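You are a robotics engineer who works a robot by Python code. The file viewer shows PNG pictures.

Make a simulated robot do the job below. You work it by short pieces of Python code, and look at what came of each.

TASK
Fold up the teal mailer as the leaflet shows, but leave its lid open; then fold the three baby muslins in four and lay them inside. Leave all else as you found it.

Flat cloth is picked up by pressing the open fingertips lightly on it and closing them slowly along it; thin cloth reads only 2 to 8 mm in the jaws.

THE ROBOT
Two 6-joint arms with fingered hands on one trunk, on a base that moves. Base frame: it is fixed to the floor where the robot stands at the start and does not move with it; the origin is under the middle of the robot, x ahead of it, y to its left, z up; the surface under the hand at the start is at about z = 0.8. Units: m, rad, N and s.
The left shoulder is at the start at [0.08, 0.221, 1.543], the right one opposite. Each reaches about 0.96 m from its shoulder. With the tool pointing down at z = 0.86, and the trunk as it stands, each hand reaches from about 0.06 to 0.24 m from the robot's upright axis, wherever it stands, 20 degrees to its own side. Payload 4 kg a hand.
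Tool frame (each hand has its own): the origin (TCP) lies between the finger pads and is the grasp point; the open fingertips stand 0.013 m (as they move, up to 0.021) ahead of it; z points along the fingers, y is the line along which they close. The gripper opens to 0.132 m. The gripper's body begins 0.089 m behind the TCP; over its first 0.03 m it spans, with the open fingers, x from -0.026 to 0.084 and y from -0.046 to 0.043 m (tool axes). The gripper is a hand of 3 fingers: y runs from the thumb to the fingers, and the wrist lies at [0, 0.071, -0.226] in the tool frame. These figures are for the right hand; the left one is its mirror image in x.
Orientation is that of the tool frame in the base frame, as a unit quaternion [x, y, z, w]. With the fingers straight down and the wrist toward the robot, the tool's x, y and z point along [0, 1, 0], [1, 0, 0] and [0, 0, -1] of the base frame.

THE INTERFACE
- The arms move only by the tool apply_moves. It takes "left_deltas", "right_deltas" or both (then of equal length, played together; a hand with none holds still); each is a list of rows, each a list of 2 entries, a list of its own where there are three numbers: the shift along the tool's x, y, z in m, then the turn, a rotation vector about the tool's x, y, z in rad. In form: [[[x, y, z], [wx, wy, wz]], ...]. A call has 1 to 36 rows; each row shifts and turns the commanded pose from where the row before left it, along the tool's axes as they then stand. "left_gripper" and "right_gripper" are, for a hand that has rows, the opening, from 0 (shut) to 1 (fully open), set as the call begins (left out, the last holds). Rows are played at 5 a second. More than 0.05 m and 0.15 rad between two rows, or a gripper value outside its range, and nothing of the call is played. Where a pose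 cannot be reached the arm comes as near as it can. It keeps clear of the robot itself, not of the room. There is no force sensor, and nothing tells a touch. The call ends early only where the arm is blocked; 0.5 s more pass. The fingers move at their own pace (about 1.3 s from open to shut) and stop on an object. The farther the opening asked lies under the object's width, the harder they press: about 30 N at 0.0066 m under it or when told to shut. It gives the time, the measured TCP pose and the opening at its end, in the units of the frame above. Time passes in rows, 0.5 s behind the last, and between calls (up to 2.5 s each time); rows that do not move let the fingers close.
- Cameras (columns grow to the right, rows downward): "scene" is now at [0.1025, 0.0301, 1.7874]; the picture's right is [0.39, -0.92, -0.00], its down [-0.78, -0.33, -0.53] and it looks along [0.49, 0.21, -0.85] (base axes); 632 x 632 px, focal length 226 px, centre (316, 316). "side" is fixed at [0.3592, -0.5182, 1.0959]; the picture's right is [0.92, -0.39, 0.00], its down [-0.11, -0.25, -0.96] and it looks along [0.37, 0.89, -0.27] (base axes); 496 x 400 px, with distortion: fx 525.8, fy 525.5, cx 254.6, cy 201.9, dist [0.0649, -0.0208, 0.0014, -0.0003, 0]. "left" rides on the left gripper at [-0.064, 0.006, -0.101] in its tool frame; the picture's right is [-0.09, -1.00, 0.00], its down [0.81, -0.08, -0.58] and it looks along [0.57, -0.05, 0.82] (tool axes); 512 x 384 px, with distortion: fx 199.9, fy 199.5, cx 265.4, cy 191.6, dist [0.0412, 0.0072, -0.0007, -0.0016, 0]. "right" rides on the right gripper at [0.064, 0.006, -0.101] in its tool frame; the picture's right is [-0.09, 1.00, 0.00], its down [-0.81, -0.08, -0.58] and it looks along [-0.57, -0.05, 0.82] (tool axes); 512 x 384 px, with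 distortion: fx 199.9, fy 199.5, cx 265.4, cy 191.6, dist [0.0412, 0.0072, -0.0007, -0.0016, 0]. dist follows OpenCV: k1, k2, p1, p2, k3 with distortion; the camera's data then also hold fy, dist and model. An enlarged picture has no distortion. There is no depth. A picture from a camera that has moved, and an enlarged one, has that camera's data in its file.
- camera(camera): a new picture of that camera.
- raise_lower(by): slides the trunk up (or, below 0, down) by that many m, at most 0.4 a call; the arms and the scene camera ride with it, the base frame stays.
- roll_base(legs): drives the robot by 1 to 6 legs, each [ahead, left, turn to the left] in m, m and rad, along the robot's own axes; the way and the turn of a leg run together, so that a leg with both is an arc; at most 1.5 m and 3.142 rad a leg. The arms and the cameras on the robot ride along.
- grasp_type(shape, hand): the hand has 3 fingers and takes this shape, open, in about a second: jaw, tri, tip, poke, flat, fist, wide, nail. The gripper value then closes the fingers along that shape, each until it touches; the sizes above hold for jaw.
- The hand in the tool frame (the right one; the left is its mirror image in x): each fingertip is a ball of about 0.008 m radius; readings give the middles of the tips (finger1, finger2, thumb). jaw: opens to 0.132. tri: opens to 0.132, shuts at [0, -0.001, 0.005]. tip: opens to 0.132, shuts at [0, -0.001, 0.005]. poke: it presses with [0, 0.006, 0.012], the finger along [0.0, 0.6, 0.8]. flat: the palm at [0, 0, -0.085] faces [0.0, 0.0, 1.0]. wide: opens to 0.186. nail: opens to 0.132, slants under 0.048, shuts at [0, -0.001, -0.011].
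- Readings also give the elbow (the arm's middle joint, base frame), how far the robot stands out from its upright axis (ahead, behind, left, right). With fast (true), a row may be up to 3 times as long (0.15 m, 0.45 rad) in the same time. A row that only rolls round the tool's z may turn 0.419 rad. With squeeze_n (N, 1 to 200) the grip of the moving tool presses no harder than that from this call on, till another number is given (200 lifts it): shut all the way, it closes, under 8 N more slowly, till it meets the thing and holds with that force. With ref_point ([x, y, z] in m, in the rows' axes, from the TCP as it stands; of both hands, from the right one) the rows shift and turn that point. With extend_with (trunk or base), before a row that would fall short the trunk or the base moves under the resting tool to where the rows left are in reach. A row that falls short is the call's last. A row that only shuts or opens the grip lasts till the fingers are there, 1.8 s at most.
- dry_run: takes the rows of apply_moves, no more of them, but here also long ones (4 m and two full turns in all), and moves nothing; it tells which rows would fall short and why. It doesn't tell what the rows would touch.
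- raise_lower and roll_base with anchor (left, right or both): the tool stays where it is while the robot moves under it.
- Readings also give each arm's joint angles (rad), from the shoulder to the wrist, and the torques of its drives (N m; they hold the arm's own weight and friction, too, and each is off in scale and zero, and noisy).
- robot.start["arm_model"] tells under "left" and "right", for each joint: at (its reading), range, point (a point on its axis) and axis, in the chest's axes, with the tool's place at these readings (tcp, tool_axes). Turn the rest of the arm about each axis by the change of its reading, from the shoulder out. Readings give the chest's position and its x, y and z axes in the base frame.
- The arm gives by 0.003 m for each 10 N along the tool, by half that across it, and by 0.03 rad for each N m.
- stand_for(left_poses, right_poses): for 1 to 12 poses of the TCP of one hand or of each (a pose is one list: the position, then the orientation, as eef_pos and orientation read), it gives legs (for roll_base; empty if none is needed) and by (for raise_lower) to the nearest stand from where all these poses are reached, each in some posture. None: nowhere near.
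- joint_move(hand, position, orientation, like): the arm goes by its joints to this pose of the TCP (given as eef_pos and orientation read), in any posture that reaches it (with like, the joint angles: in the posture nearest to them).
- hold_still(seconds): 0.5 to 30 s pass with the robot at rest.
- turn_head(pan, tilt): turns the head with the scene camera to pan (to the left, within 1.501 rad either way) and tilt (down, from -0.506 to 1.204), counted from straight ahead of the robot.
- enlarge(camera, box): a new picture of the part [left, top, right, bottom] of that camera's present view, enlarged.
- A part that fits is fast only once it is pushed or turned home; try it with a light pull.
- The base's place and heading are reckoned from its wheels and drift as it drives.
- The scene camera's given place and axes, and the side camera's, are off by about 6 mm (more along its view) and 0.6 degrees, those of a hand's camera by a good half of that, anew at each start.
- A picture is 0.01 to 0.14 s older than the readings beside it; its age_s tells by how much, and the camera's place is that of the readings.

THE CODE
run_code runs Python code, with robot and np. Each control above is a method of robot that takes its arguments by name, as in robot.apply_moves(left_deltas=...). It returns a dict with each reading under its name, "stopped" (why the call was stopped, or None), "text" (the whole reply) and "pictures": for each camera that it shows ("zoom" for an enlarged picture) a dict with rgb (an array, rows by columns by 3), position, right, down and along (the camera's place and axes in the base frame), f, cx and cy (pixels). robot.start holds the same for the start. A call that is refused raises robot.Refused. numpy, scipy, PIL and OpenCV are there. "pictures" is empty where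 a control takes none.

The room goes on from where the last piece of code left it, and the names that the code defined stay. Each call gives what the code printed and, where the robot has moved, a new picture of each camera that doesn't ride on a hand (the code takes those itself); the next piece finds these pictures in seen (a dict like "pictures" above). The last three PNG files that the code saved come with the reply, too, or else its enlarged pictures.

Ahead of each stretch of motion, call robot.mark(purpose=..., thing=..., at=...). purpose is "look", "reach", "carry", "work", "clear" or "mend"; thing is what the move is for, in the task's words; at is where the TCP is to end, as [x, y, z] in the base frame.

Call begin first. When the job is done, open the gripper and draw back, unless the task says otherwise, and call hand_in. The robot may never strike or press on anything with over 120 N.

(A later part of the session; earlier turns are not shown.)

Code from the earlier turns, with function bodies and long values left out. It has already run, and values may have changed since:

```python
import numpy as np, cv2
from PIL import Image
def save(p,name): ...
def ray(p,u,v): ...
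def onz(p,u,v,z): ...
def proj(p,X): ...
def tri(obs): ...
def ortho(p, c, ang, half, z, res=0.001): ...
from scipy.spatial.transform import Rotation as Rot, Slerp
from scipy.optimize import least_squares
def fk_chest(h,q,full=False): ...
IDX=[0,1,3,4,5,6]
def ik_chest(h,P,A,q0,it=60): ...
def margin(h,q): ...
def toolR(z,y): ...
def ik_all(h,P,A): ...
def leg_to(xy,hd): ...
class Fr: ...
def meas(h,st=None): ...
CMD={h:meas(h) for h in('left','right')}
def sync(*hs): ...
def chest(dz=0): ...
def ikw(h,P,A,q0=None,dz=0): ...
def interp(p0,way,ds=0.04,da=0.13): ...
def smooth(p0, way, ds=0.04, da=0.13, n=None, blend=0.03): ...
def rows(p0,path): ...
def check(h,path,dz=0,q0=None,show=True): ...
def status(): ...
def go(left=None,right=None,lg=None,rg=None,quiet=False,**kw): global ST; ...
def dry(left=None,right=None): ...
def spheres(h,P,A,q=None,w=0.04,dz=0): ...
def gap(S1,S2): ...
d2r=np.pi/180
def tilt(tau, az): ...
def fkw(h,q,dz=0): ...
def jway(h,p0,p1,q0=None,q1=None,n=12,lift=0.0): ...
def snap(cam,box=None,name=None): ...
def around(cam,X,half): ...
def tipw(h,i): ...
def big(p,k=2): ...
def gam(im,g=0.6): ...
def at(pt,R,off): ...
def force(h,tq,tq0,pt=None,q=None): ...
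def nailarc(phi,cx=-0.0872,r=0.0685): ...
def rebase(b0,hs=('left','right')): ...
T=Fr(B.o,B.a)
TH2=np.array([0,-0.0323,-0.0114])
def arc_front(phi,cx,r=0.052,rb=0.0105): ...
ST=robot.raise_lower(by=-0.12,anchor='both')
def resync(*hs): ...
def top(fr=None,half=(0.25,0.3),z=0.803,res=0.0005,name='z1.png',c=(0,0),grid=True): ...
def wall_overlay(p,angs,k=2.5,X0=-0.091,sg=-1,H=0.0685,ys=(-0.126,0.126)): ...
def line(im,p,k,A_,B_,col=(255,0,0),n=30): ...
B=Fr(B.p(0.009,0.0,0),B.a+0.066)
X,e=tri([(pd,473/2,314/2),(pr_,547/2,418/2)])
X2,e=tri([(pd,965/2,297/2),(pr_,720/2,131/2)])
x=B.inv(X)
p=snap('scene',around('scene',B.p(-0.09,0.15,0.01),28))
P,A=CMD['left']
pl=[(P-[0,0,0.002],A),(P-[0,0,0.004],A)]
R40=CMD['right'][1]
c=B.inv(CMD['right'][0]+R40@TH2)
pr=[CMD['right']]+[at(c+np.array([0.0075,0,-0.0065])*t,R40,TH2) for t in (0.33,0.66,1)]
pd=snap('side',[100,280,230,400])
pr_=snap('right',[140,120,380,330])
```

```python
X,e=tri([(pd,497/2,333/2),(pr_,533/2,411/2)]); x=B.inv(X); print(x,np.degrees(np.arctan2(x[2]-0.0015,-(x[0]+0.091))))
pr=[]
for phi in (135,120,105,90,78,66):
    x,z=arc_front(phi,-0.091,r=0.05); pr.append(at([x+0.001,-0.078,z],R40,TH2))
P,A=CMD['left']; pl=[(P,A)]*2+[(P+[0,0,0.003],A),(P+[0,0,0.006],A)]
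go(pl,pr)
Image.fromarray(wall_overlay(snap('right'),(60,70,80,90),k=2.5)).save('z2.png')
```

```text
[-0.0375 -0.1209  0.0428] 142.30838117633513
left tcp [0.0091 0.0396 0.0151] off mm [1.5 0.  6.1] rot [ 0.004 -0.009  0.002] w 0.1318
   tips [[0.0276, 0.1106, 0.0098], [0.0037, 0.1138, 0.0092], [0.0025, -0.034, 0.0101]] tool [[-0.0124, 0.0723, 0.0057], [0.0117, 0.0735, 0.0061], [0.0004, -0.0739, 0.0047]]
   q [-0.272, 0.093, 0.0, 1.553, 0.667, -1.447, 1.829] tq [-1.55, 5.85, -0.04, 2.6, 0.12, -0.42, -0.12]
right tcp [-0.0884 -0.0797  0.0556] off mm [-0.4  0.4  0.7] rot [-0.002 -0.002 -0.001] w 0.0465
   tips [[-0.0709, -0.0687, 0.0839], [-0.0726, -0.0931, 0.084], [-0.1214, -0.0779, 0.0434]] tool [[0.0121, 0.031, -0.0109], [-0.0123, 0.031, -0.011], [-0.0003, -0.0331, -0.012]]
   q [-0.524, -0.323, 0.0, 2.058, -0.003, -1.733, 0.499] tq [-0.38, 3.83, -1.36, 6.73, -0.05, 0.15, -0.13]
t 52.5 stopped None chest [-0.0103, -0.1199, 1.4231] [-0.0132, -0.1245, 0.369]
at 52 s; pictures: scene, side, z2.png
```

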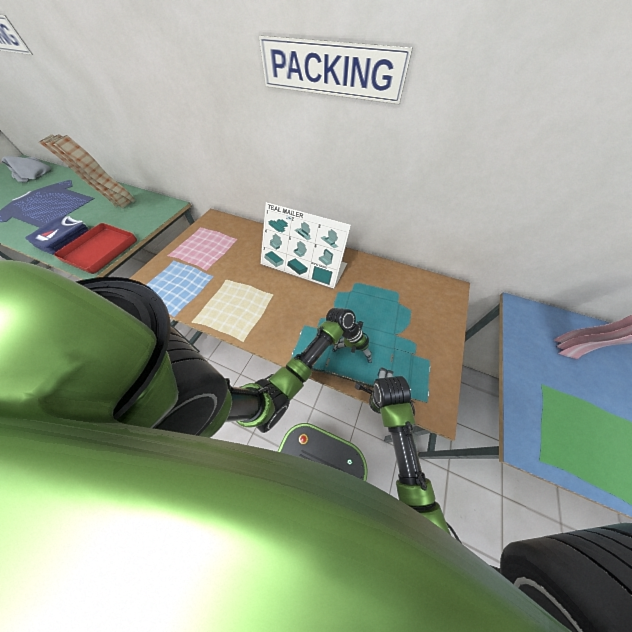

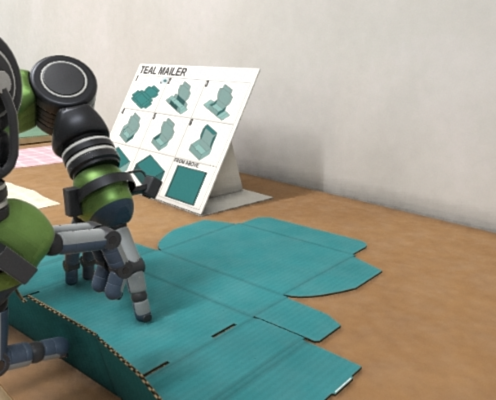

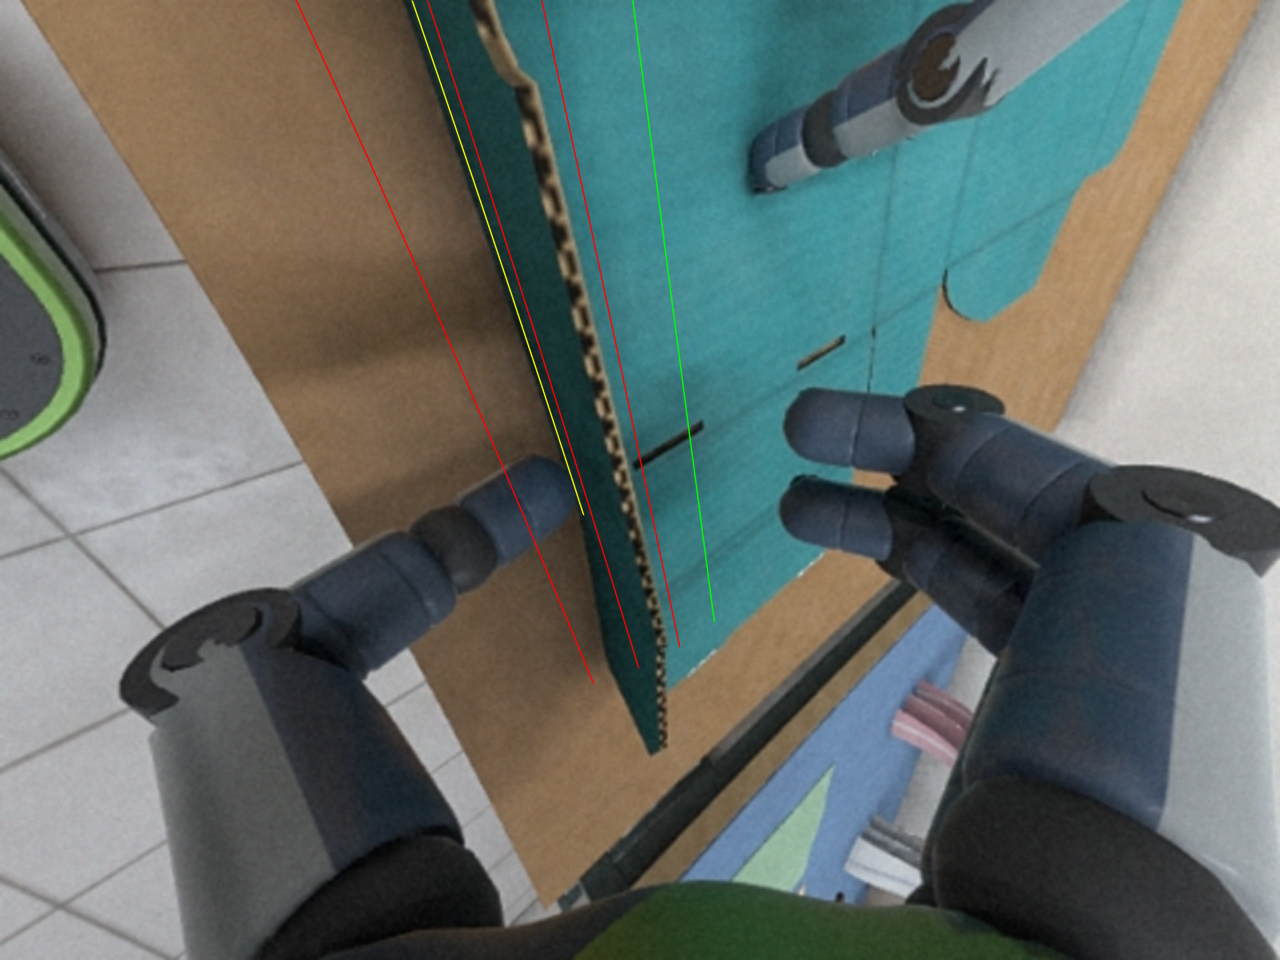

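```python
from matplotlib.path import Path as MPath
ANG=dict(f=77,b=0,lid=0,tuck=0,dL=0,dR=0,fL=0,fR=0,bL=0,bR=0,sL=0,sR=0,uL=0,uR=0,vL=0,vR=0)
EAR=[(0.003,0),(0.066,0),(0.061,0.063),(0.048,0.085),(0.003,0.085)]
DUST=[(0.003,0),(0.01,0.018),(0.04,0.042),(0.075,0.058),(0.153,0.058),(0.172,0)]
def panels(**kw):
    a={**ANG,**kw}; a={k:v*d2r for k,v in a.items()}; out={}; ex,ey,ez=np.eye(3)
    def add(n,o,u,v,poly): out[n]=(np.array(o),u,v,np.array(poly,float))
    def fold(d,n,t): return d*np.cos(t)+n*np.sin(t), n*np.cos(t)-d*np.sin(t)
    rect=lambda L,w:[(0,-w),(L,-w),(L,w),(0,w)]
    z0=0.0015*ez; add('base',z0-0.091*ex,ex,ey,rect(0.182,0.126))
    for k,sg,H in(('f',-1,0.0685),('b',1,0.0675)):
        d,n=fold(sg*ex,ez,a[k]); o=z0+sg*0.091*ex; add(k,o,d,ey,rect(H,0.126))
        for s,sy in(('L',1),('R',-1)):
            e,_=fold(sy*ey,n,a[k+s]); add(k+s,o+sy*0.125*ey,d,e,EAR)
    o=o+H*d; d,n=fold(d,n,a['lid']); add('lid',o,d,ey,rect(0.178,0.117))
    for s,sy in(('L',1),('R',-1)):
        e,_=fold(sy*ey,n,a['d'+s]); add('d'+s,o+sy*0.117*ey,d,e,DUST)
    o=o+0.178*d; d,n=fold(d,n,a['tuck']); add('tuck',o,d,ey,rect(0.06,0.112))
    for s,sy in(('L',1),('R',-1)):
        o=z0+sy*0.126*ey; d,n=fold(sy*ey,ez,a['s'+s]); add('s'+s,o,d,ex,rect(0.0695,0.092))
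        o=o+0.0695*d; d,n=fold(d,n,a['u'+s]); add('u'+s,o,d,ex,rect(0.007,0.088))
        o=o+0.007*d; d,n=fold(d,n,a['v'+s]); add('v'+s,o,d,ex,rect(0.0655,0.087))
    return out
def pdist(S,pan,fr=None):
    fr=fr or B; X=fr.inv(S[:,:3]); res={}
    for k,(o,u,v,poly) in pan.items():
        D=X-o; uv=np.c_[D@u,D@v]; h=D@np.cross(u,v); a=poly; b=np.roll(poly,-1,0); e=b-a
        t=np.clip(((uv[:,None]-a)*e).sum(-1)/(e*e).sum(-1),0,1); d2=np.linalg.norm(uv[:,None]-a-t[...,None]*e,axis=-1).min(1)
        d2[MPath(poly).contains_points(uv)]=0
        d=np.hypot(d2,h)-S[:,3]-0.0015; res[k]=(float(d.min()),int(d.argmin()))
    return res
def near(S,pan,thr=0.008,skip=()):
    r=pdist(S,pan); s=' '.join('%s:%.0f(#%d)'%(k,d*1000,i) for k,(d,i) in r.items() if d<thr and k not in skip)
    zt=(S[:,2]-S[:,3]-0.8); return s+(' table:%.0f(#%d)'%(zt.min()*1000,zt.argmin()) if zt.min()<thr else '')
def overlay(p,pan,k=2,names=None,col=(255,0,0),im=None):
    im=big(p,k) if im is None else im
    for n,(o,u,v,poly) in pan.items():
        if names and n not in names: continue
        V=B.p(o+poly[:,:1]*u+poly[:,1:]*v)
        for i in range(len(V)): line(im,p,k,V[i],V[(i+1)%len(V)],col)
    return im
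# hand model: two-link fingers through the tip
def spheres(h,P,A,q=None,w=0.04,dz=0,tz=None):
    sx=1 if h=='right' else -1; yt=w/2+0.0085
    if tz is None: tz=0.005 if w<=0.133 else 0.005-(w-0.132)/0.054*0.018
    L=[]
    for x,sg in((0,-1),(0.012,1),(-0.012,1)):
        b=np.array([0.03,-0.089]); t=np.array([yt,tz]); d=t-b; D=np.linalg.norm(d); l1,l2=0.054,0.052
        a=min((l1*l1-l2*l2+D*D)/(2*D),l1); hh=np.sqrt(max(l1*l1-a*a,0)); k=b+d/D*a+np.array([d[1],-d[0]])/D*hh
        for t_ in np.linspace(0,1,6): L.append([x,*((t*(1-t_)+k*t_)*[sg,1]),0.0085+0.0025*t_])
        for t_ in np.linspace(0.25,1,4): L.append([x,*((k*(1-t_)+b*t_)*[sg,1]),0.011])
    L+= [[0,-0.014,-0.115,0.031],[0,0.015,-0.113,0.031],[0,0,-0.13,0.036],[0,0.02,-0.16,0.034],[0,0.04,-0.185,0.04],[0,0.071,-0.226,0.06],[sx*0.07,0.006,-0.108,0.02],[sx*0.045,0.006,-0.115,0.015],[-sx*0.033,0.008,-0.12,0.015]]
    L=np.array(L); S=np.c_[P+L[:,:3]@A.T,L[:,3]]
    if q is not None:
        c,R=chest(dz); _,_,pts,_=fk_chest(h,q,True); pts=c+pts@R.T
        S=np.r_[S,[[*(pts[5]*(1-t)+pts[3]*t),0.052] for t in np.linspace(0.15,1,7)]]
    return S
# spheres: 0-9 thumb (tip first), 10-29 fingers, 30-32 palm, 33-35 wrist, 36-38 camera and bracket, 39+ forearm
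Image.fromarray(overlay(snap('side'),panels(),2)).save('z1.png')
Image.fromarray(overlay(snap('scene',[270,260,450,440]),panels(),2)).save('z2.png')
WT=np.array([0,-0.103,-0.013]); tW=np.array([0,-0.692,0.722]); nW=np.array([0,0.722,0.692])
def spat(t,n):
    t=np.array(t,float); t/=np.linalg.norm(t); n=np.array(n,float); n-=t*(n@t); n/=np.linalg.norm(n)
    return B.R@np.c_[t,n,np.cross(t,n)]@np.c_[tW,nW,np.cross(tW,nW)].T/np.linalg.norm(tW)
def spatL(slope,yaw,roll=0):
    t=np.array([np.sin(yaw*d2r)*np.cos(slope*d2r),-np.cos(yaw*d2r)*np.cos(slope*d2r),-np.sin(slope*d2r)])
    return Rot.from_matrix(spat(t,[np.cos(roll*d2r),0,np.sin(roll*d2r)])).as_matrix()
def arc_back(phi,r,rb=0.0105):
    c,s=np.cos(phi*d2r),np.sin(phi*d2r); return 0.091+r*c+rb*s, 0.0015+r*s-rb*c
c,R=chest()
for slope,yaw in((20,0),(25,10),(25,20),(30,10)):
    P,A=at([0.168,0.10,0.012],spatL(slope,yaw),WT); print(slope,yaw,[q[IDX].round(2).tolist() for q in ik_all('left',R.T@(P-c),R.T@A)],near(spheres('left',P,A,None,0.186),panels(b=17),0.01))
for tau in (35,45,55):
  for z in (0.048,0.11):
    q,e=ikw('right',*at([-0.102,-0.07,z],tilt(tau,0),[0,0,-0.011])); print(tau,z,q[IDX].round(2),round(e,4))
```

```text
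Traceback (most recent call last):
  File "code49", line 2, in <module>
    from matplotlib.path import Path as MPath
ModuleNotFoundError: No module named 'matplotlib'
at 52 s; pictures: none, as the robot has not moved
```

```python
ANG=dict(f=77,b=0,lid=0,tuck=0,dL=0,dR=0,fL=0,fR=0,bL=0,bR=0,sL=0,sR=0,uL=0,uR=0,vL=0,vR=0)
EAR=[(0.003,0),(0.066,0),(0.061,0.063),(0.048,0.085),(0.003,0.085)]
DUST=[(0.003,0),(0.01,0.018),(0.04,0.042),(0.075,0.058),(0.153,0.058),(0.172,0)]
def panels(**kw):
    a={**ANG,**kw}; a={k:v*d2r for k,v in a.items()}; out={}; ex,ey,ez=np.eye(3)
    def add(n,o,u,v,poly): out[n]=(np.array(o),u,v,np.array(poly,float))
    def fold(d,n,t): return d*np.cos(t)+n*np.sin(t), n*np.cos(t)-d*np.sin(t)
    rect=lambda L,w:[(0,-w),(L,-w),(L,w),(0,w)]
    z0=0.0015*ez; add('base',z0-0.091*ex,ex,ey,rect(0.182,0.126))
    for k,sg,H in(('f',-1,0.0685),('b',1,0.0675)):
        d,n=fold(sg*ex,ez,a[k]); o=z0+sg*0.091*ex; add(k,o,d,ey,rect(H,0.126))
        for s,sy in(('L',1),('R',-1)):
            e,_=fold(sy*ey,n,a[k+s]); add(k+s,o+sy*0.125*ey,d,e,EAR)
    o=o+H*d; d,n=fold(d,n,a['lid']); add('lid',o,d,ey,rect(0.178,0.117))
    for s,sy in(('L',1),('R',-1)):
        e,_=fold(sy*ey,n,a['d'+s]); add('d'+s,o+sy*0.117*ey,d,e,DUST)
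    o=o+0.178*d; d,n=fold(d,n,a['tuck']); add('tuck',o,d,ey,rect(0.06,0.112))
    for s,sy in(('L',1),('R',-1)):
        o=z0+sy*0.126*ey; d,n=fold(sy*ey,ez,a['s'+s]); add('s'+s,o,d,ex,rect(0.0695,0.092))
        o=o+0.0695*d; d,n=fold(d,n,a['u'+s]); add('u'+s,o,d,ex,rect(0.007,0.088))
        o=o+0.007*d; d,n=fold(d,n,a['v'+s]); add('v'+s,o,d,ex,rect(0.0655,0.087))
    return out
def pdist(S,pan,fr=None):
    fr=fr or B; X=fr.inv(S[:,:3]); res={}
    for k,(o,u,v,poly) in pan.items():
        D=X-o; uv=np.c_[D@u,D@v]; h=D@np.cross(u,v); a=poly; b=np.roll(poly,-1,0); e=b-a; w=uv[:,None]-a
        t=np.clip((w*e).sum(-1)/(e*e).sum(-1),0,1); d2=np.linalg.norm(w-t[...,None]*e,axis=-1).min(1)
        cr=e[:,0]*w[...,1]-e[:,1]*w[...,0]; d2[(cr>=0).all(1)|(cr<=0).all(1)]=0
        d=np.hypot(d2,h)-S[:,3]-0.0015; res[k]=(float(d.min()),int(d.argmin()))
    return res
def near(S,pan,thr=0.008,skip=()):
    r=pdist(S,pan); s=' '.join('%s:%.0f(#%d)'%(k,d*1000,i) for k,(d,i) in r.items() if d<thr and k not in skip)
    zt=(S[:,2]-S[:,3]-0.8); return s+(' table:%.0f(#%d)'%(zt.min()*1000,zt.argmin()) if zt.min()<thr else '')
def overlay(p,pan,k=2,names=None,col=(255,0,0),im=None):
    im=big(p,k) if im is None else im
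    for n,(o,u,v,poly) in pan.items():
        if names and n not in names: continue
        V=B.p(o+poly[:,:1]*u+poly[:,1:]*v)
        for i in range(len(V)): line(im,p,k,V[i],V[(i+1)%len(V)],col)
    return im
def spheres(h,P,A,q=None,w=0.04,dz=0,tz=None):
    sx=1 if h=='right' else -1; yt=w/2+0.0085
    if tz is None: tz=0.005 if w<=0.133 else 0.005-(w-0.132)/0.054*0.018
    L=[]
    for x,sg in((0,-1),(0.012,1),(-0.012,1)):
        b=np.array([0.03,-0.089]); t=np.array([yt,tz]); d=t-b; D=np.linalg.norm(d); l1,l2=0.054,0.052
        a=min((l1*l1-l2*l2+D*D)/(2*D),l1); hh=np.sqrt(max(l1*l1-a*a,0)); k=b+d/D*a+np.array([d[1],-d[0]])/D*hh
        for t_ in np.linspace(0,1,6): L.append([x,*((t*(1-t_)+k*t_)*[sg,1]),0.0085+0.0025*t_])
        for t_ in np.linspace(0.25,1,4): L.append([x,*((k*(1-t_)+b*t_)*[sg,1]),0.011])
    L+= [[0,-0.014,-0.115,0.031],[0,0.015,-0.113,0.031],[0,0,-0.13,0.036],[0,0.02,-0.16,0.034],[0,0.04,-0.185,0.04],[0,0.071,-0.226,0.06],[sx*0.07,0.006,-0.108,0.02],[sx*0.045,0.006,-0.115,0.015],[-sx*0.033,0.008,-0.12,0.015]]
    L=np.array(L); S=np.c_[P+L[:,:3]@A.T,L[:,3]]
    if q is not None:
        c,R=chest(dz); _,_,pts,_=fk_chest(h,q,True); pts=c+pts@R.T
        S=np.r_[S,[[*(pts[5]*(1-t)+pts[3]*t),0.052] for t in np.linspace(0.15,1,7)]]
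    return S
Image.fromarray(overlay(snap('side'),panels(),2)).save('z1.png')
Image.fromarray(overlay(snap('scene',[270,260,450,440]),panels(),2)).save('z2.png')
WT=np.array([0,-0.103,-0.013]); tW=np.array([0,-0.692,0.722]); tW/=np.linalg.norm(tW); nW=np.array([0,tW[2],-tW[1]])
def spat(t,n):
    t=np.array(t,float); t/=np.linalg.norm(t); n=np.array(n,float); n-=t*(n@t); n/=np.linalg.norm(n)
    return B.R@np.c_[t,n,np.cross(t,n)]@np.c_[tW,nW,np.cross(tW,nW)].T
def spatL(slope,yaw,roll=0):
    t=np.array([np.sin(yaw*d2r)*np.cos(slope*d2r),-np.cos(yaw*d2r)*np.cos(slope*d2r),-np.sin(slope*d2r)])
    return spat(t,[np.cos(roll*d2r),0,np.sin(roll*d2r)])
def arc_back(phi,r,rb=0.0105):
    c,s=np.cos(phi*d2r),np.sin(phi*d2r); return 0.091+r*c+rb*s, 0.0015+r*s-rb*c
c,R=chest()
for slope,yaw in((20,0),(25,10),(25,20),(30,10)):
    P,A=at([0.168,0.10,0.012],spatL(slope,yaw),WT); print(slope,yaw,[q[IDX].round(2).tolist() for q in ik_all('left',R.T@(P-c),R.T@A)],near(spheres('left',P,A,None,0.186),panels(b=17),0.01))
for tau in (35,45,55):
  for z in (0.048,0.11):
    q,e=ikw('right',*at([-0.102,-0.07,z],tilt(tau,0),[0,0,-0.011])); print(tau,z,q[IDX].round(2),round(e,4))
print(ST['left_joint angles'])
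```

```text
20 0 [] b:-3(#3) bL:-2(#4) lid:-5(#2) dL:-11(#3) table:4(#0)
25 10 [[0.26, 0.44, 0.7, 1.2, -1.34, -0.47], [0.26, 0.44, 0.7, -1.94, 1.34, 2.67]] b:-7(#3) bL:-5(#3) lid:-8(#2) dL:-9(#2) table:4(#0)
25 20 [[0.25, 0.27, 0.96, 1.23, -1.2, -0.4], [0.25, 0.27, 0.96, -1.91, 1.2, 2.74]] b:-8(#2) bL:-8(#3) lid:-9(#2) dL:-10(#2) table:4(#0)
30 10 [[0.24, 0.39, 0.85, 1.1, -1.33, -0.37], [0.24, 0.39, 0.85, -2.04, 1.33, 2.77]] b:-5(#3) bL:-3(#3) lid:-10(#2) dL:-10(#2) table:4(#0)
35 0.048 [-0.51 -0.28  1.99  0.04 -1.8   0.43] 0.0
35 0.11 [-0.51 -0.26  2.16  0.04 -1.98  0.44] 0.0
45 0.048 [-0.57 -0.37  2.02 -0.04 -1.58  0.48] 0.0
45 0.11 [-0.57 -0.36  2.19 -0.04 -1.76  0.47] 0.0
55 0.048 [-0.65 -0.44  2.01 -0.14 -1.35  0.57] 0.0
55 0.11 [-0.65 -0.45  2.19 -0.14 -1.52  0.55] 0.0
[-0.272, 0.093, 0.0, 1.553, 0.667, -1.447, 1.829]
at 52 s; pictures: z1.png, z2.png
```

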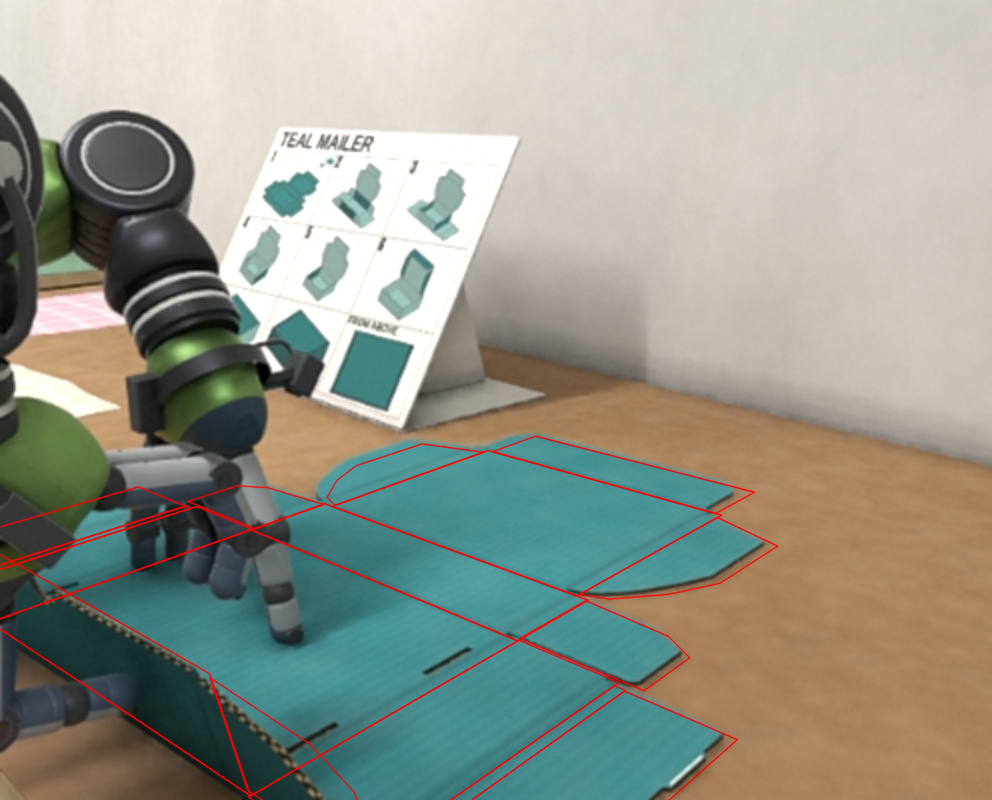

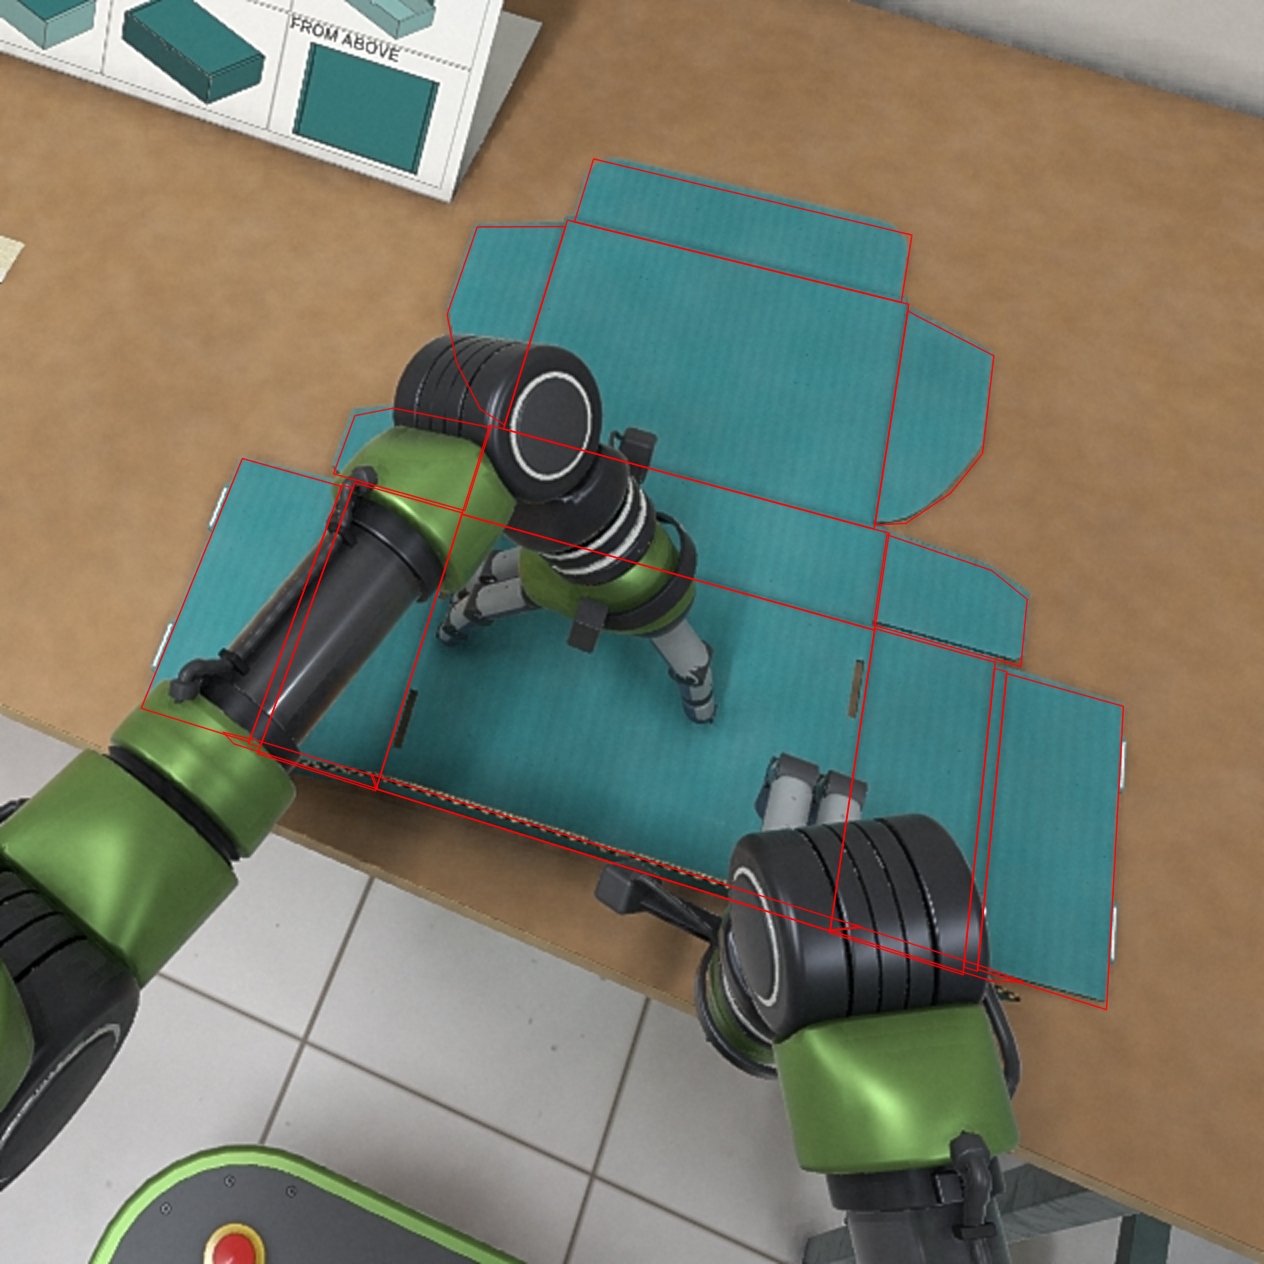

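```python
# align the side camera with the present base frame
obs=[((0.087,-0.268,0.003),(361,367.3)),((0.3115,-0.175,0.003),(381.3,270.8)),((0.0485,-0.121,0.003),(224,330)),((-0.0485,-0.121,0.003),(155,369)),((0.1595,-0.119,0.003),(285,295))]
Xs=np.array([B.p(x) for x,_ in obs]+[tipw('left',2),tipw('right',2)]); Us=np.array([u for _,u in obs]+[(143.3,313.5),(59,348.5)])
def corr(p,v):
    q=dict(p); Rm=Rot.from_rotvec(v[3:]).as_matrix(); q['position']=np.asarray(p['position'])+v[:3]
    for k in('right','down','along'): q[k]=Rm@np.asarray(p[k])
    return q
sd=snap('side'); f=least_squares(lambda v:np.r_[((proj(corr(sd,v),Xs)-Us)/1.0).ravel(),v[:3]/0.006,v[3:]/0.012],np.zeros(6)); SC=f.x; print(SC,f.fun[:14].round(1))
_snap=snap
def snap(cam,box=None,name=None):
    p=_snap(cam,box,name); return corr(p,SC) if cam=='side' else p
RS=spatL(26,12); stage=at([0.18,0.225,0.022],RS,WT)
c,R=chest(); qs=[q for q in ik_all('left',R.T@(stage[0]-c),R.T@stage[1]) if q[5]<0][0]; print(qs)
up=(B.p(0.012,0.05,0.06),CMD['left'][1]); pre=(stage[0]+[0,0,0.035],RS)
pl=smooth(CMD['left'],[up]+jway('left',up,pre,q1=qs,lift=0.02)+[stage],blend=0.02); ql=check('left',pl)
R42=tilt(42,0); NP=np.array([0,0,-0.011])
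pr=smooth(CMD['right'],[at([-0.102,-0.07,0.046],R42,NP)],n=4); qr=check('right',pr)
for a,q in zip(pl,ql):
    S=spheres('left',*a,q,0.132); print(B.inv(a[0]).round(3),'maxX_T %.3f'%(T.inv(S[:,:3])[:,0]+S[:,3]).max(),near(S,panels(),0.02),round(float(gap(S,spheres('right',*pr[-1],qr[-1],0.046,tz=-0.011))),3))
print(near(spheres('right',*pr[-1],qr[-1],0.046,tz=-0.011),panels(),0.03))
S=spheres('left',*stage,qs,0.186); print((T.inv(S[:,:3])[:,0]+S[:,3]).max(),near(S,panels(),0.03))
dry(pl,pr)
```

```text
[-0.0025 -0.0066  0.0087 -0.0124 -0.0053 -0.0035] [-0.3 -0.8  0.9  0.2  1.2 -0.   0.9  0.3 -0.3  0.3 -1.4  0.7 -0.7 -0.6]
[ 0.4898  0.633   0.      0.41    1.1263 -1.4449 -0.6476]
left rows 15 err 0.0000 margin 0.37 jump 0.25 q end [ 0.49  0.63  0.41  1.13 -1.44 -0.65]
right rows 4 err 0.0000 margin 0.29 jump 0.03 q end [-0.55 -0.34  2.01 -0.02 -1.64  0.46]
[0.009 0.044 0.028] maxX_T -0.104 base:12(#0) sL:13(#10) table:15(#0) 0.071
[0.025 0.056 0.058] maxX_T -0.092  0.086
[0.056 0.07  0.055] maxX_T -0.072  0.114
[0.086 0.085 0.053] maxX_T -0.054  0.142
[0.114 0.1   0.052] maxX_T -0.039  0.169
[0.14  0.117 0.053] maxX_T -0.022  0.196
[0.163 0.135 0.054] maxX_T 0.004  0.216
[0.184 0.154 0.057] maxX_T 0.027  0.227
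[0.203 0.174 0.061] maxX_T 0.046  0.236
[0.218 0.196 0.065] maxX_T 0.060  0.247
[0.231 0.219 0.071] maxX_T 0.071  0.259
[0.24  0.244 0.077] maxX_T 0.077  0.273
[0.247 0.269 0.084] maxX_T 0.078  0.287
[0.25  0.293 0.076] maxX_T 0.076  0.308
[0.25  0.293 0.056] maxX_T 0.076  table:19(#0) 0.325
f:17(#10) table:16(#0)
0.07491139091206417  table:14(#0)
every row is in reach
left fingertips at the last pose, as now bent (base frame): [[0.549, 0.488, 0.891], [0.545, 0.498, 0.87], [0.518, 0.359, 0.828]]
right fingertips at the last pose, as now bent (base frame): [[0.389, -0.035, 0.867], [0.4, -0.056, 0.867], [0.351, -0.067, 0.825]]
at 52 s; pictures: scene, side
```

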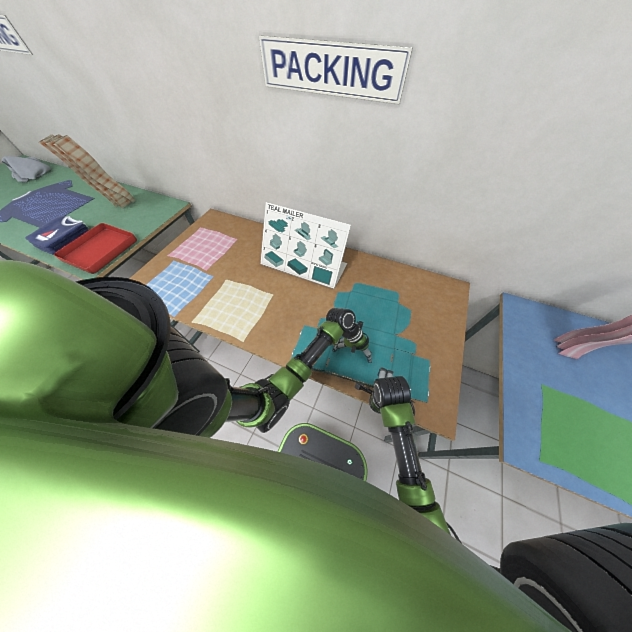

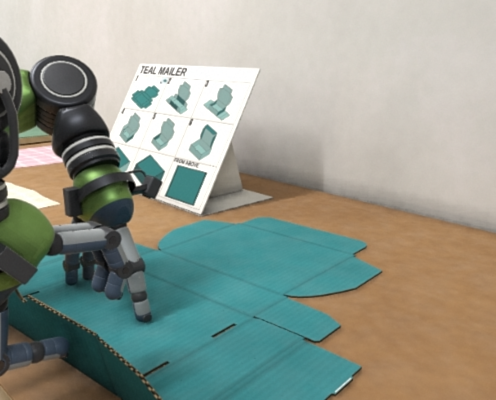

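```python
RS=spatL(27,20); stage=at([0.178,0.22,0.022],RS,WT)
qs=[q for q in ik_all('left',R.T@(stage[0]-c),R.T@stage[1]) if q[5]<0][0]
P,A=CMD['left']; first=(P+[0,0,0.013],A)
up=(B.p(0.015,0.045,0.055),A); pre=(stage[0]+[0,0,0.03],RS)
pl=[first]+smooth(first,[up]+jway('left',up,pre,q1=qs,lift=0.02)+[stage],blend=0.02); ql=check('left',pl)
robot.mark(purpose='reach',thing='teal mailer: back wall (left), front wall (right)',at=stage[0].tolist())
go(pl,pr,quiet=True)
ST=robot.grasp_type(shape='wide',hand='left'); status()
Image.fromarray(overlay(snap('right'),panels(),2)).save('z1.png')
Image.fromarray(overlay(snap('left'),panels(),2)).save('z2.png')
```

```text
left rows 16 err 0.0000 margin 0.45 jump 0.21 q end [ 0.48  0.4   0.82  1.14 -1.39 -0.49]
left tcp [0.2386 0.294  0.0615] off mm [ 0.  -0.2 -0.7] rot [-0.004 -0.004 -0.   ] w 0.1829
   tips [[0.2762, 0.3724, 0.1164], [0.2765, 0.3823, 0.0949], [0.1788, 0.2216, 0.0224]] tool [[-0.0112, 0.1015, -0.0121], [0.0125, 0.1003, -0.0112], [0.0, -0.1008, -0.0134]]
   q [0.482, 0.379, 0.0, 0.864, 1.145, -1.4, -0.483] tq [-0.26, 16.12, 0.39, 6.17, 0.83, -0.22, -0.41]
right tcp [-0.0954 -0.0698  0.0378] off mm [-0.7  0.2 -0. ] rot [ 0.002 -0.004  0.004] w 0.0465
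   tips [[-0.0798, -0.0577, 0.0667], [-0.0797, -0.0821, 0.0668], [-0.1279, -0.0702, 0.0244]] tool [[0.0121, 0.031, -0.0109], [-0.0123, 0.031, -0.011], [-0.0003, -0.0331, -0.012]]
   q [-0.559, -0.361, 0.0, 2.025, -0.016, -1.628, 0.464] tq [-0.35, 3.34, -1.25, 6.83, -0.14, 0.22, -0.09]
t 57.9 stopped None chest [-0.0094, -0.1183, 1.4231] [-0.0132, -0.1245, 0.369]
at 58 s; pictures: scene, side, z1.png, z2.png
```

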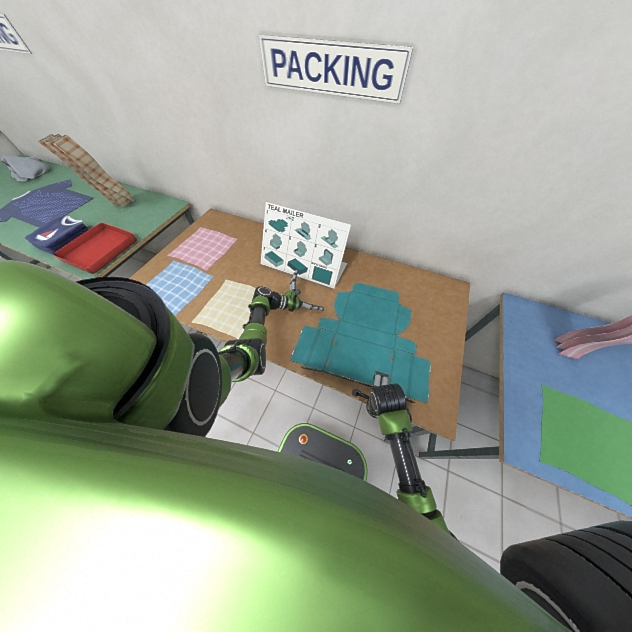

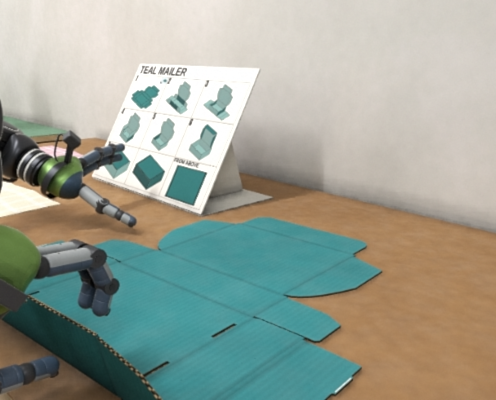

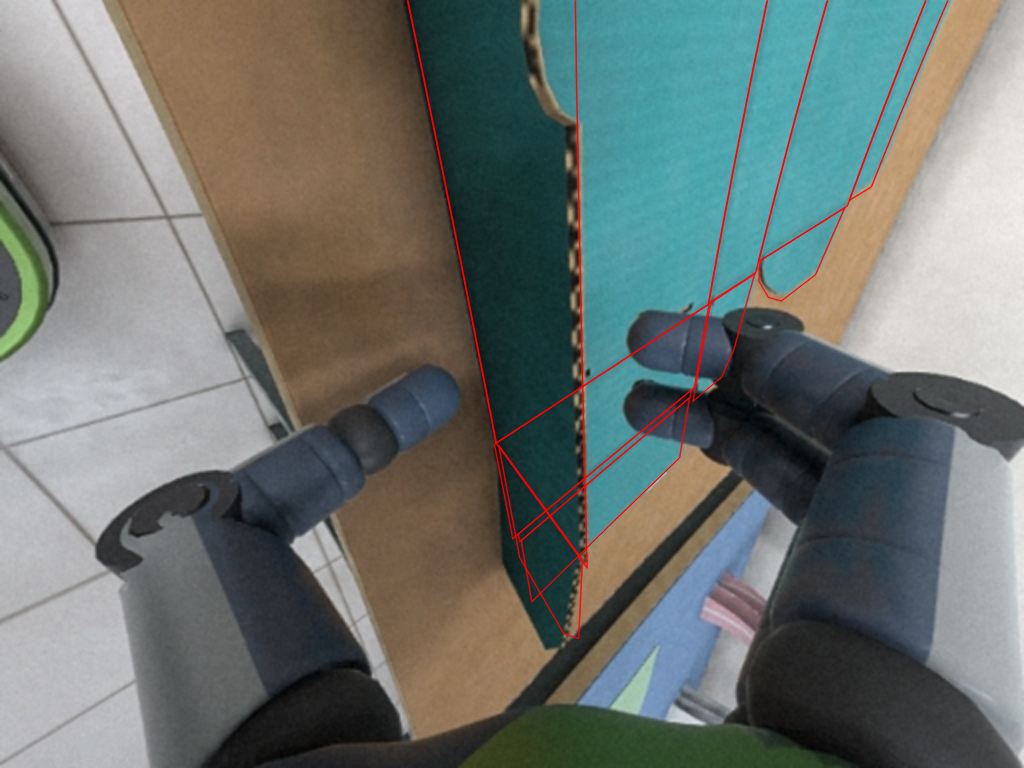

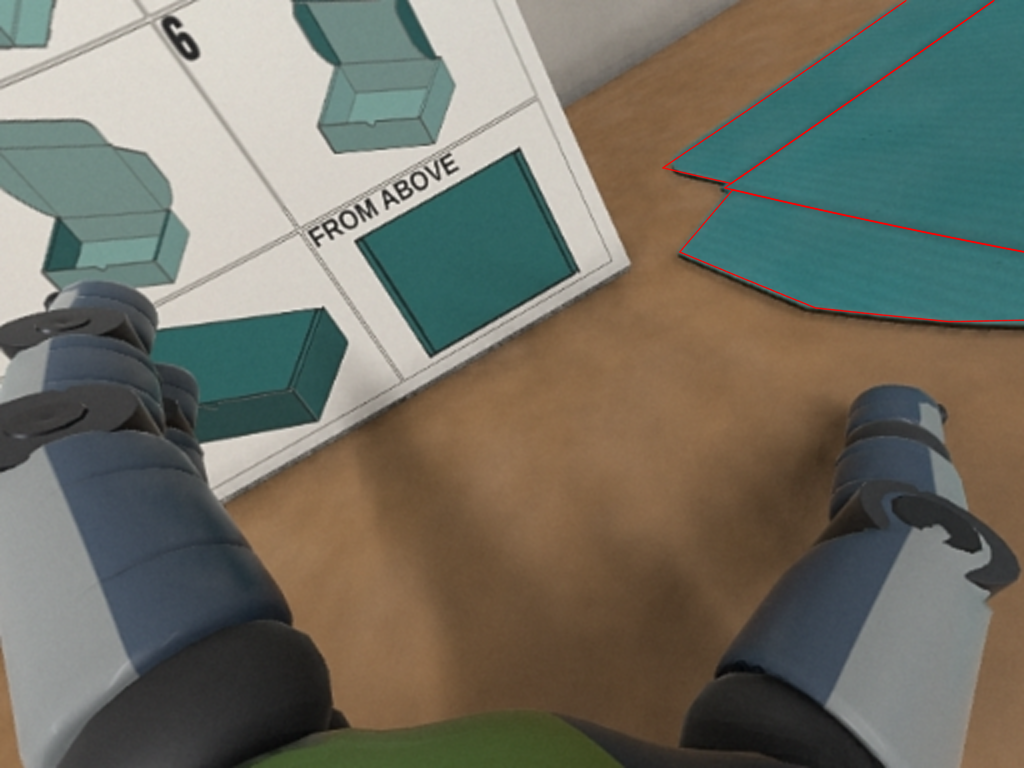

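```python
robot.mark(purpose='reach',thing='teal mailer: front wall',at=CMD['right'][0].tolist())
go(None,[at([-0.103,-0.07,0.046],R42,NP),at([-0.106,-0.07,0.046],R42,NP),at([-0.109,-0.07,0.046],R42,NP),at([-0.111,-0.07,0.046],R42,NP)],rg=0.0,squeeze_n=15)
pr=smooth(CMD['right'],[at([-0.116,-0.07,0.10],R42,NP)],ds=0.012)
robot.mark(purpose='work',thing='teal mailer: lift it to get under the back wall',at=pr[-1][0].tolist())
go(None,pr)
snap('right',None,'z1.png'); snap('left',None,'z2.png'); snap('side',[60,170,300,330],'z3.png');
```

```text
left tcp [0.2385 0.2939 0.0615] off mm [-0.  -0.3 -0.7] rot [-0.004 -0.004 -0.   ] w 0.1844
   tips [[0.2757, 0.3736, 0.1177], [0.2761, 0.3855, 0.0967], [0.1788, 0.2215, 0.0224]] tool [[-0.0117, 0.1029, -0.0133], [0.0125, 0.1035, -0.0133], [0.0, -0.1008, -0.0134]]
   q [0.482, 0.379, 0.0, 0.864, 1.145, -1.4, -0.483] tq [-0.87, 16.53, 0.02, 6.42, 0.82, -0.23, -0.33]
right tcp [-0.1038 -0.0695  0.0377] off mm [-0.2  0.5 -0.1] rot [ 0.002 -0.004  0.004] w 0.0003
   tips [[-0.1065, -0.058, 0.0509], [-0.106, -0.0811, 0.0521], [-0.1178, -0.0696, 0.0416]] tool [[0.0115, 0.0069, -0.0115], [-0.0116, 0.008, -0.0122], [-0.0001, -0.0077, -0.0123]]
   q [-0.576, -0.38, 0.0, 2.039, -0.017, -1.623, 0.48] tq [-1.03, 2.31, -1.27, 7.57, -0.15, 0.36, -0.04]
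t 61.0 stopped None chest [-0.0094, -0.1183, 1.4231] [-0.0132, -0.1245, 0.369]
left tcp [0.2386 0.294  0.0615] off mm [ 0.  -0.2 -0.7] rot [-0.004 -0.004 -0.   ] w 0.1844
   tips [[0.2758, 0.3737, 0.1177], [0.2761, 0.3856, 0.0967], [0.1788, 0.2216, 0.0224]] tool [[-0.0117, 0.1029, -0.0133], [0.0125, 0.1035, -0.0133], [0.0, -0.1008, -0.0134]]
   q [0.482, 0.379, 0.0, 0.864, 1.145, -1.4, -0.483] tq [-0.56, 16.02, 0.3, 6.25, 0.83, -0.2, -0.29]
right tcp [-0.1094 -0.0697  0.092 ] off mm [-0.8  0.3  0.2] rot [ 0.    -0.002  0.005] w 0.0003
   tips [[-0.112, -0.0582, 0.1052], [-0.1116, -0.0813, 0.1064], [-0.1234, -0.0699, 0.096]] tool [[0.0115, 0.0069, -0.0115], [-0.0116, 0.008, -0.0122], [-0.0001, -0.0077, -0.0123]]
   q [-0.586, -0.386, 0.0, 2.201, -0.017, -1.78, 0.487] tq [-1.11, 3.14, -1.75, 7.34, -0.22, 0.2, -0.03]
t 62.6 stopped None chest [-0.0094, -0.1183, 1.4231] [-0.0133, -0.1245, 0.369]
at 63 s; pictures: scene, side, z1.png, z2.png, z3.png
```

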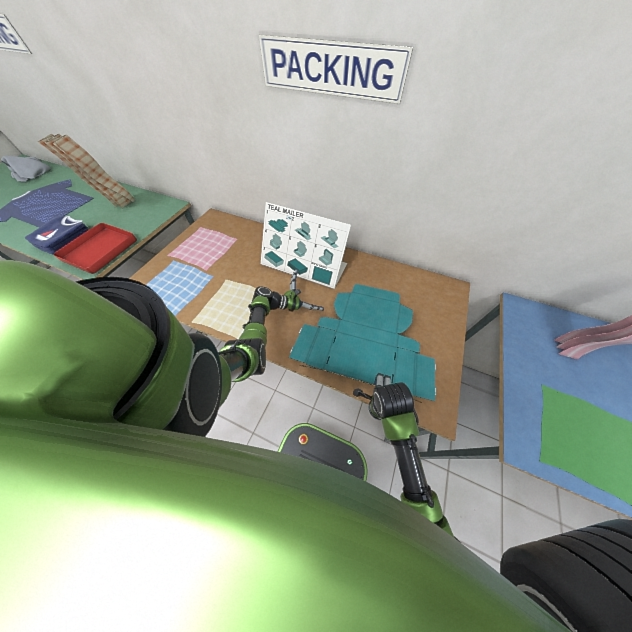

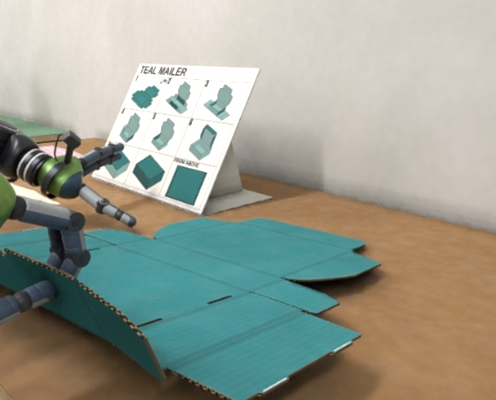

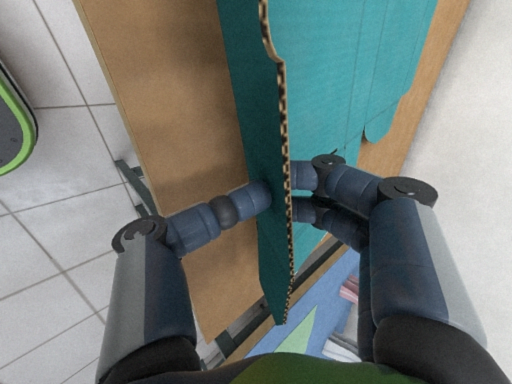

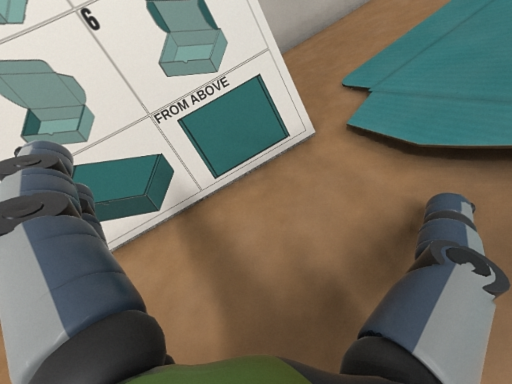

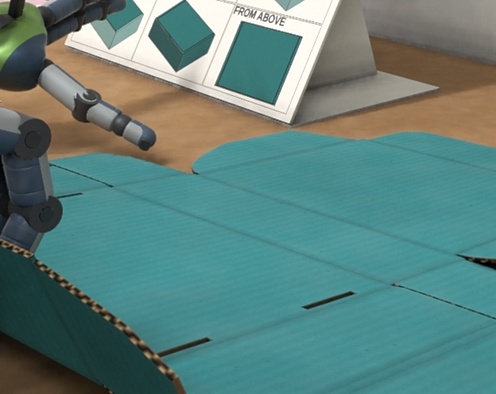

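```python
pd=snap('side',[110,195,210,275]); Image.fromarray(big(pd,2)).save('z1.png')
ps=snap('scene',[295,285,365,355]); Image.fromarray(big(ps,1.5)).save('z2.png')
```

```text
at 63 s; pictures: z1.png, z2.png
```

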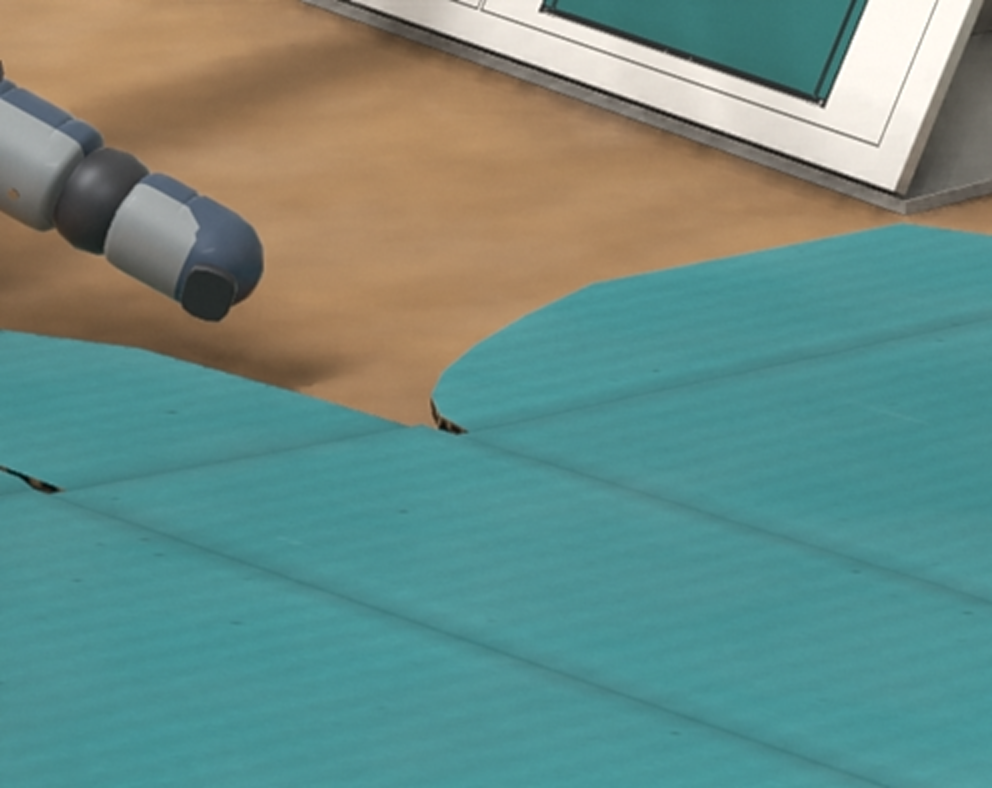

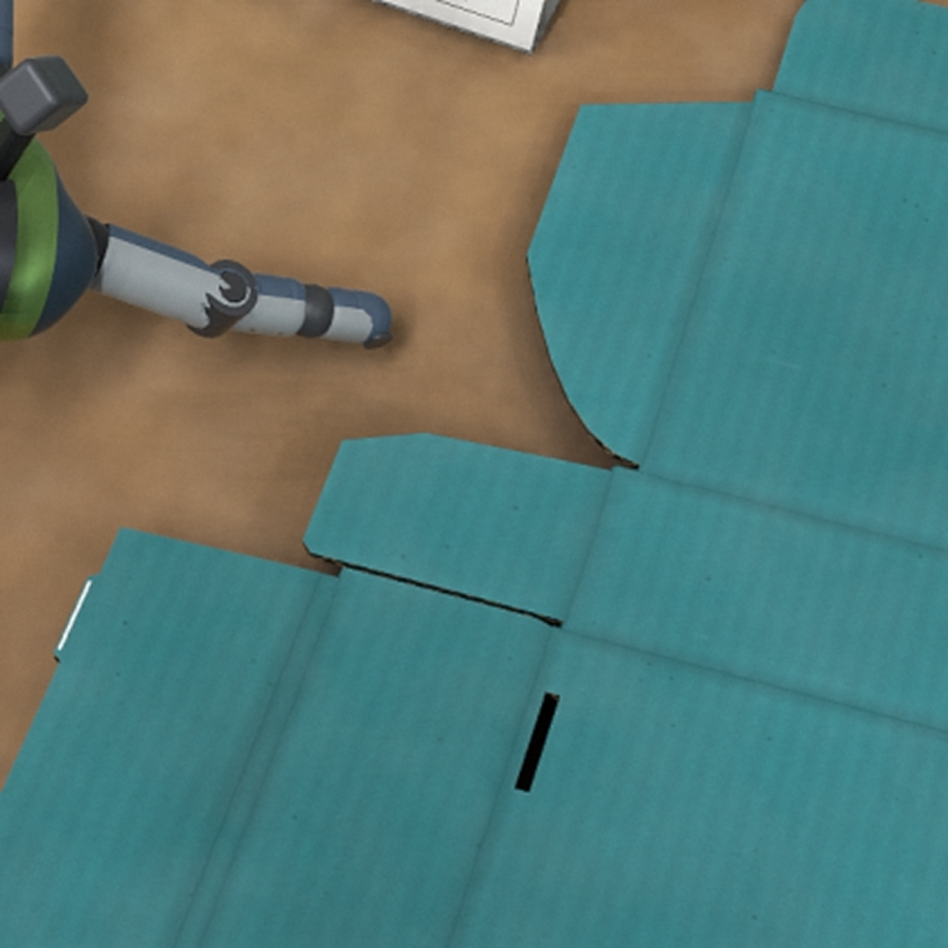

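```python
for n,a,b in(('notch',(467,432),(639,467)),('crease end',(61,491),(561,626)),('dust',(592,283),(527,257)),('dust far',(905,223),(581,105)),('thumb',(213,258),(367,318)),('leaflet',(903,205),(531,52))):
    X,e=tri([(pd,a[0]/2,a[1]/2),(ps,b[0]/1.5,b[1]/1.5)]); print(n,B.inv(X).round(4),np.round(e,1))
```

```text
notch [0.1505 0.1159 0.0241] [6.7 4.3]
crease end [0.0824 0.124  0.0318] [6.8 4.2]
dust [0.2247 0.1734 0.0165] [6.1 4.2]
dust far [0.2994 0.1738 0.0092] [5.9 4.1]
thumb [0.1791 0.2168 0.023 ] [8.3 5.6]
leaflet [0.3226 0.1983 0.002 ] [6.5 4.7]
at 63 s; pictures: none, as the robot has not moved
```

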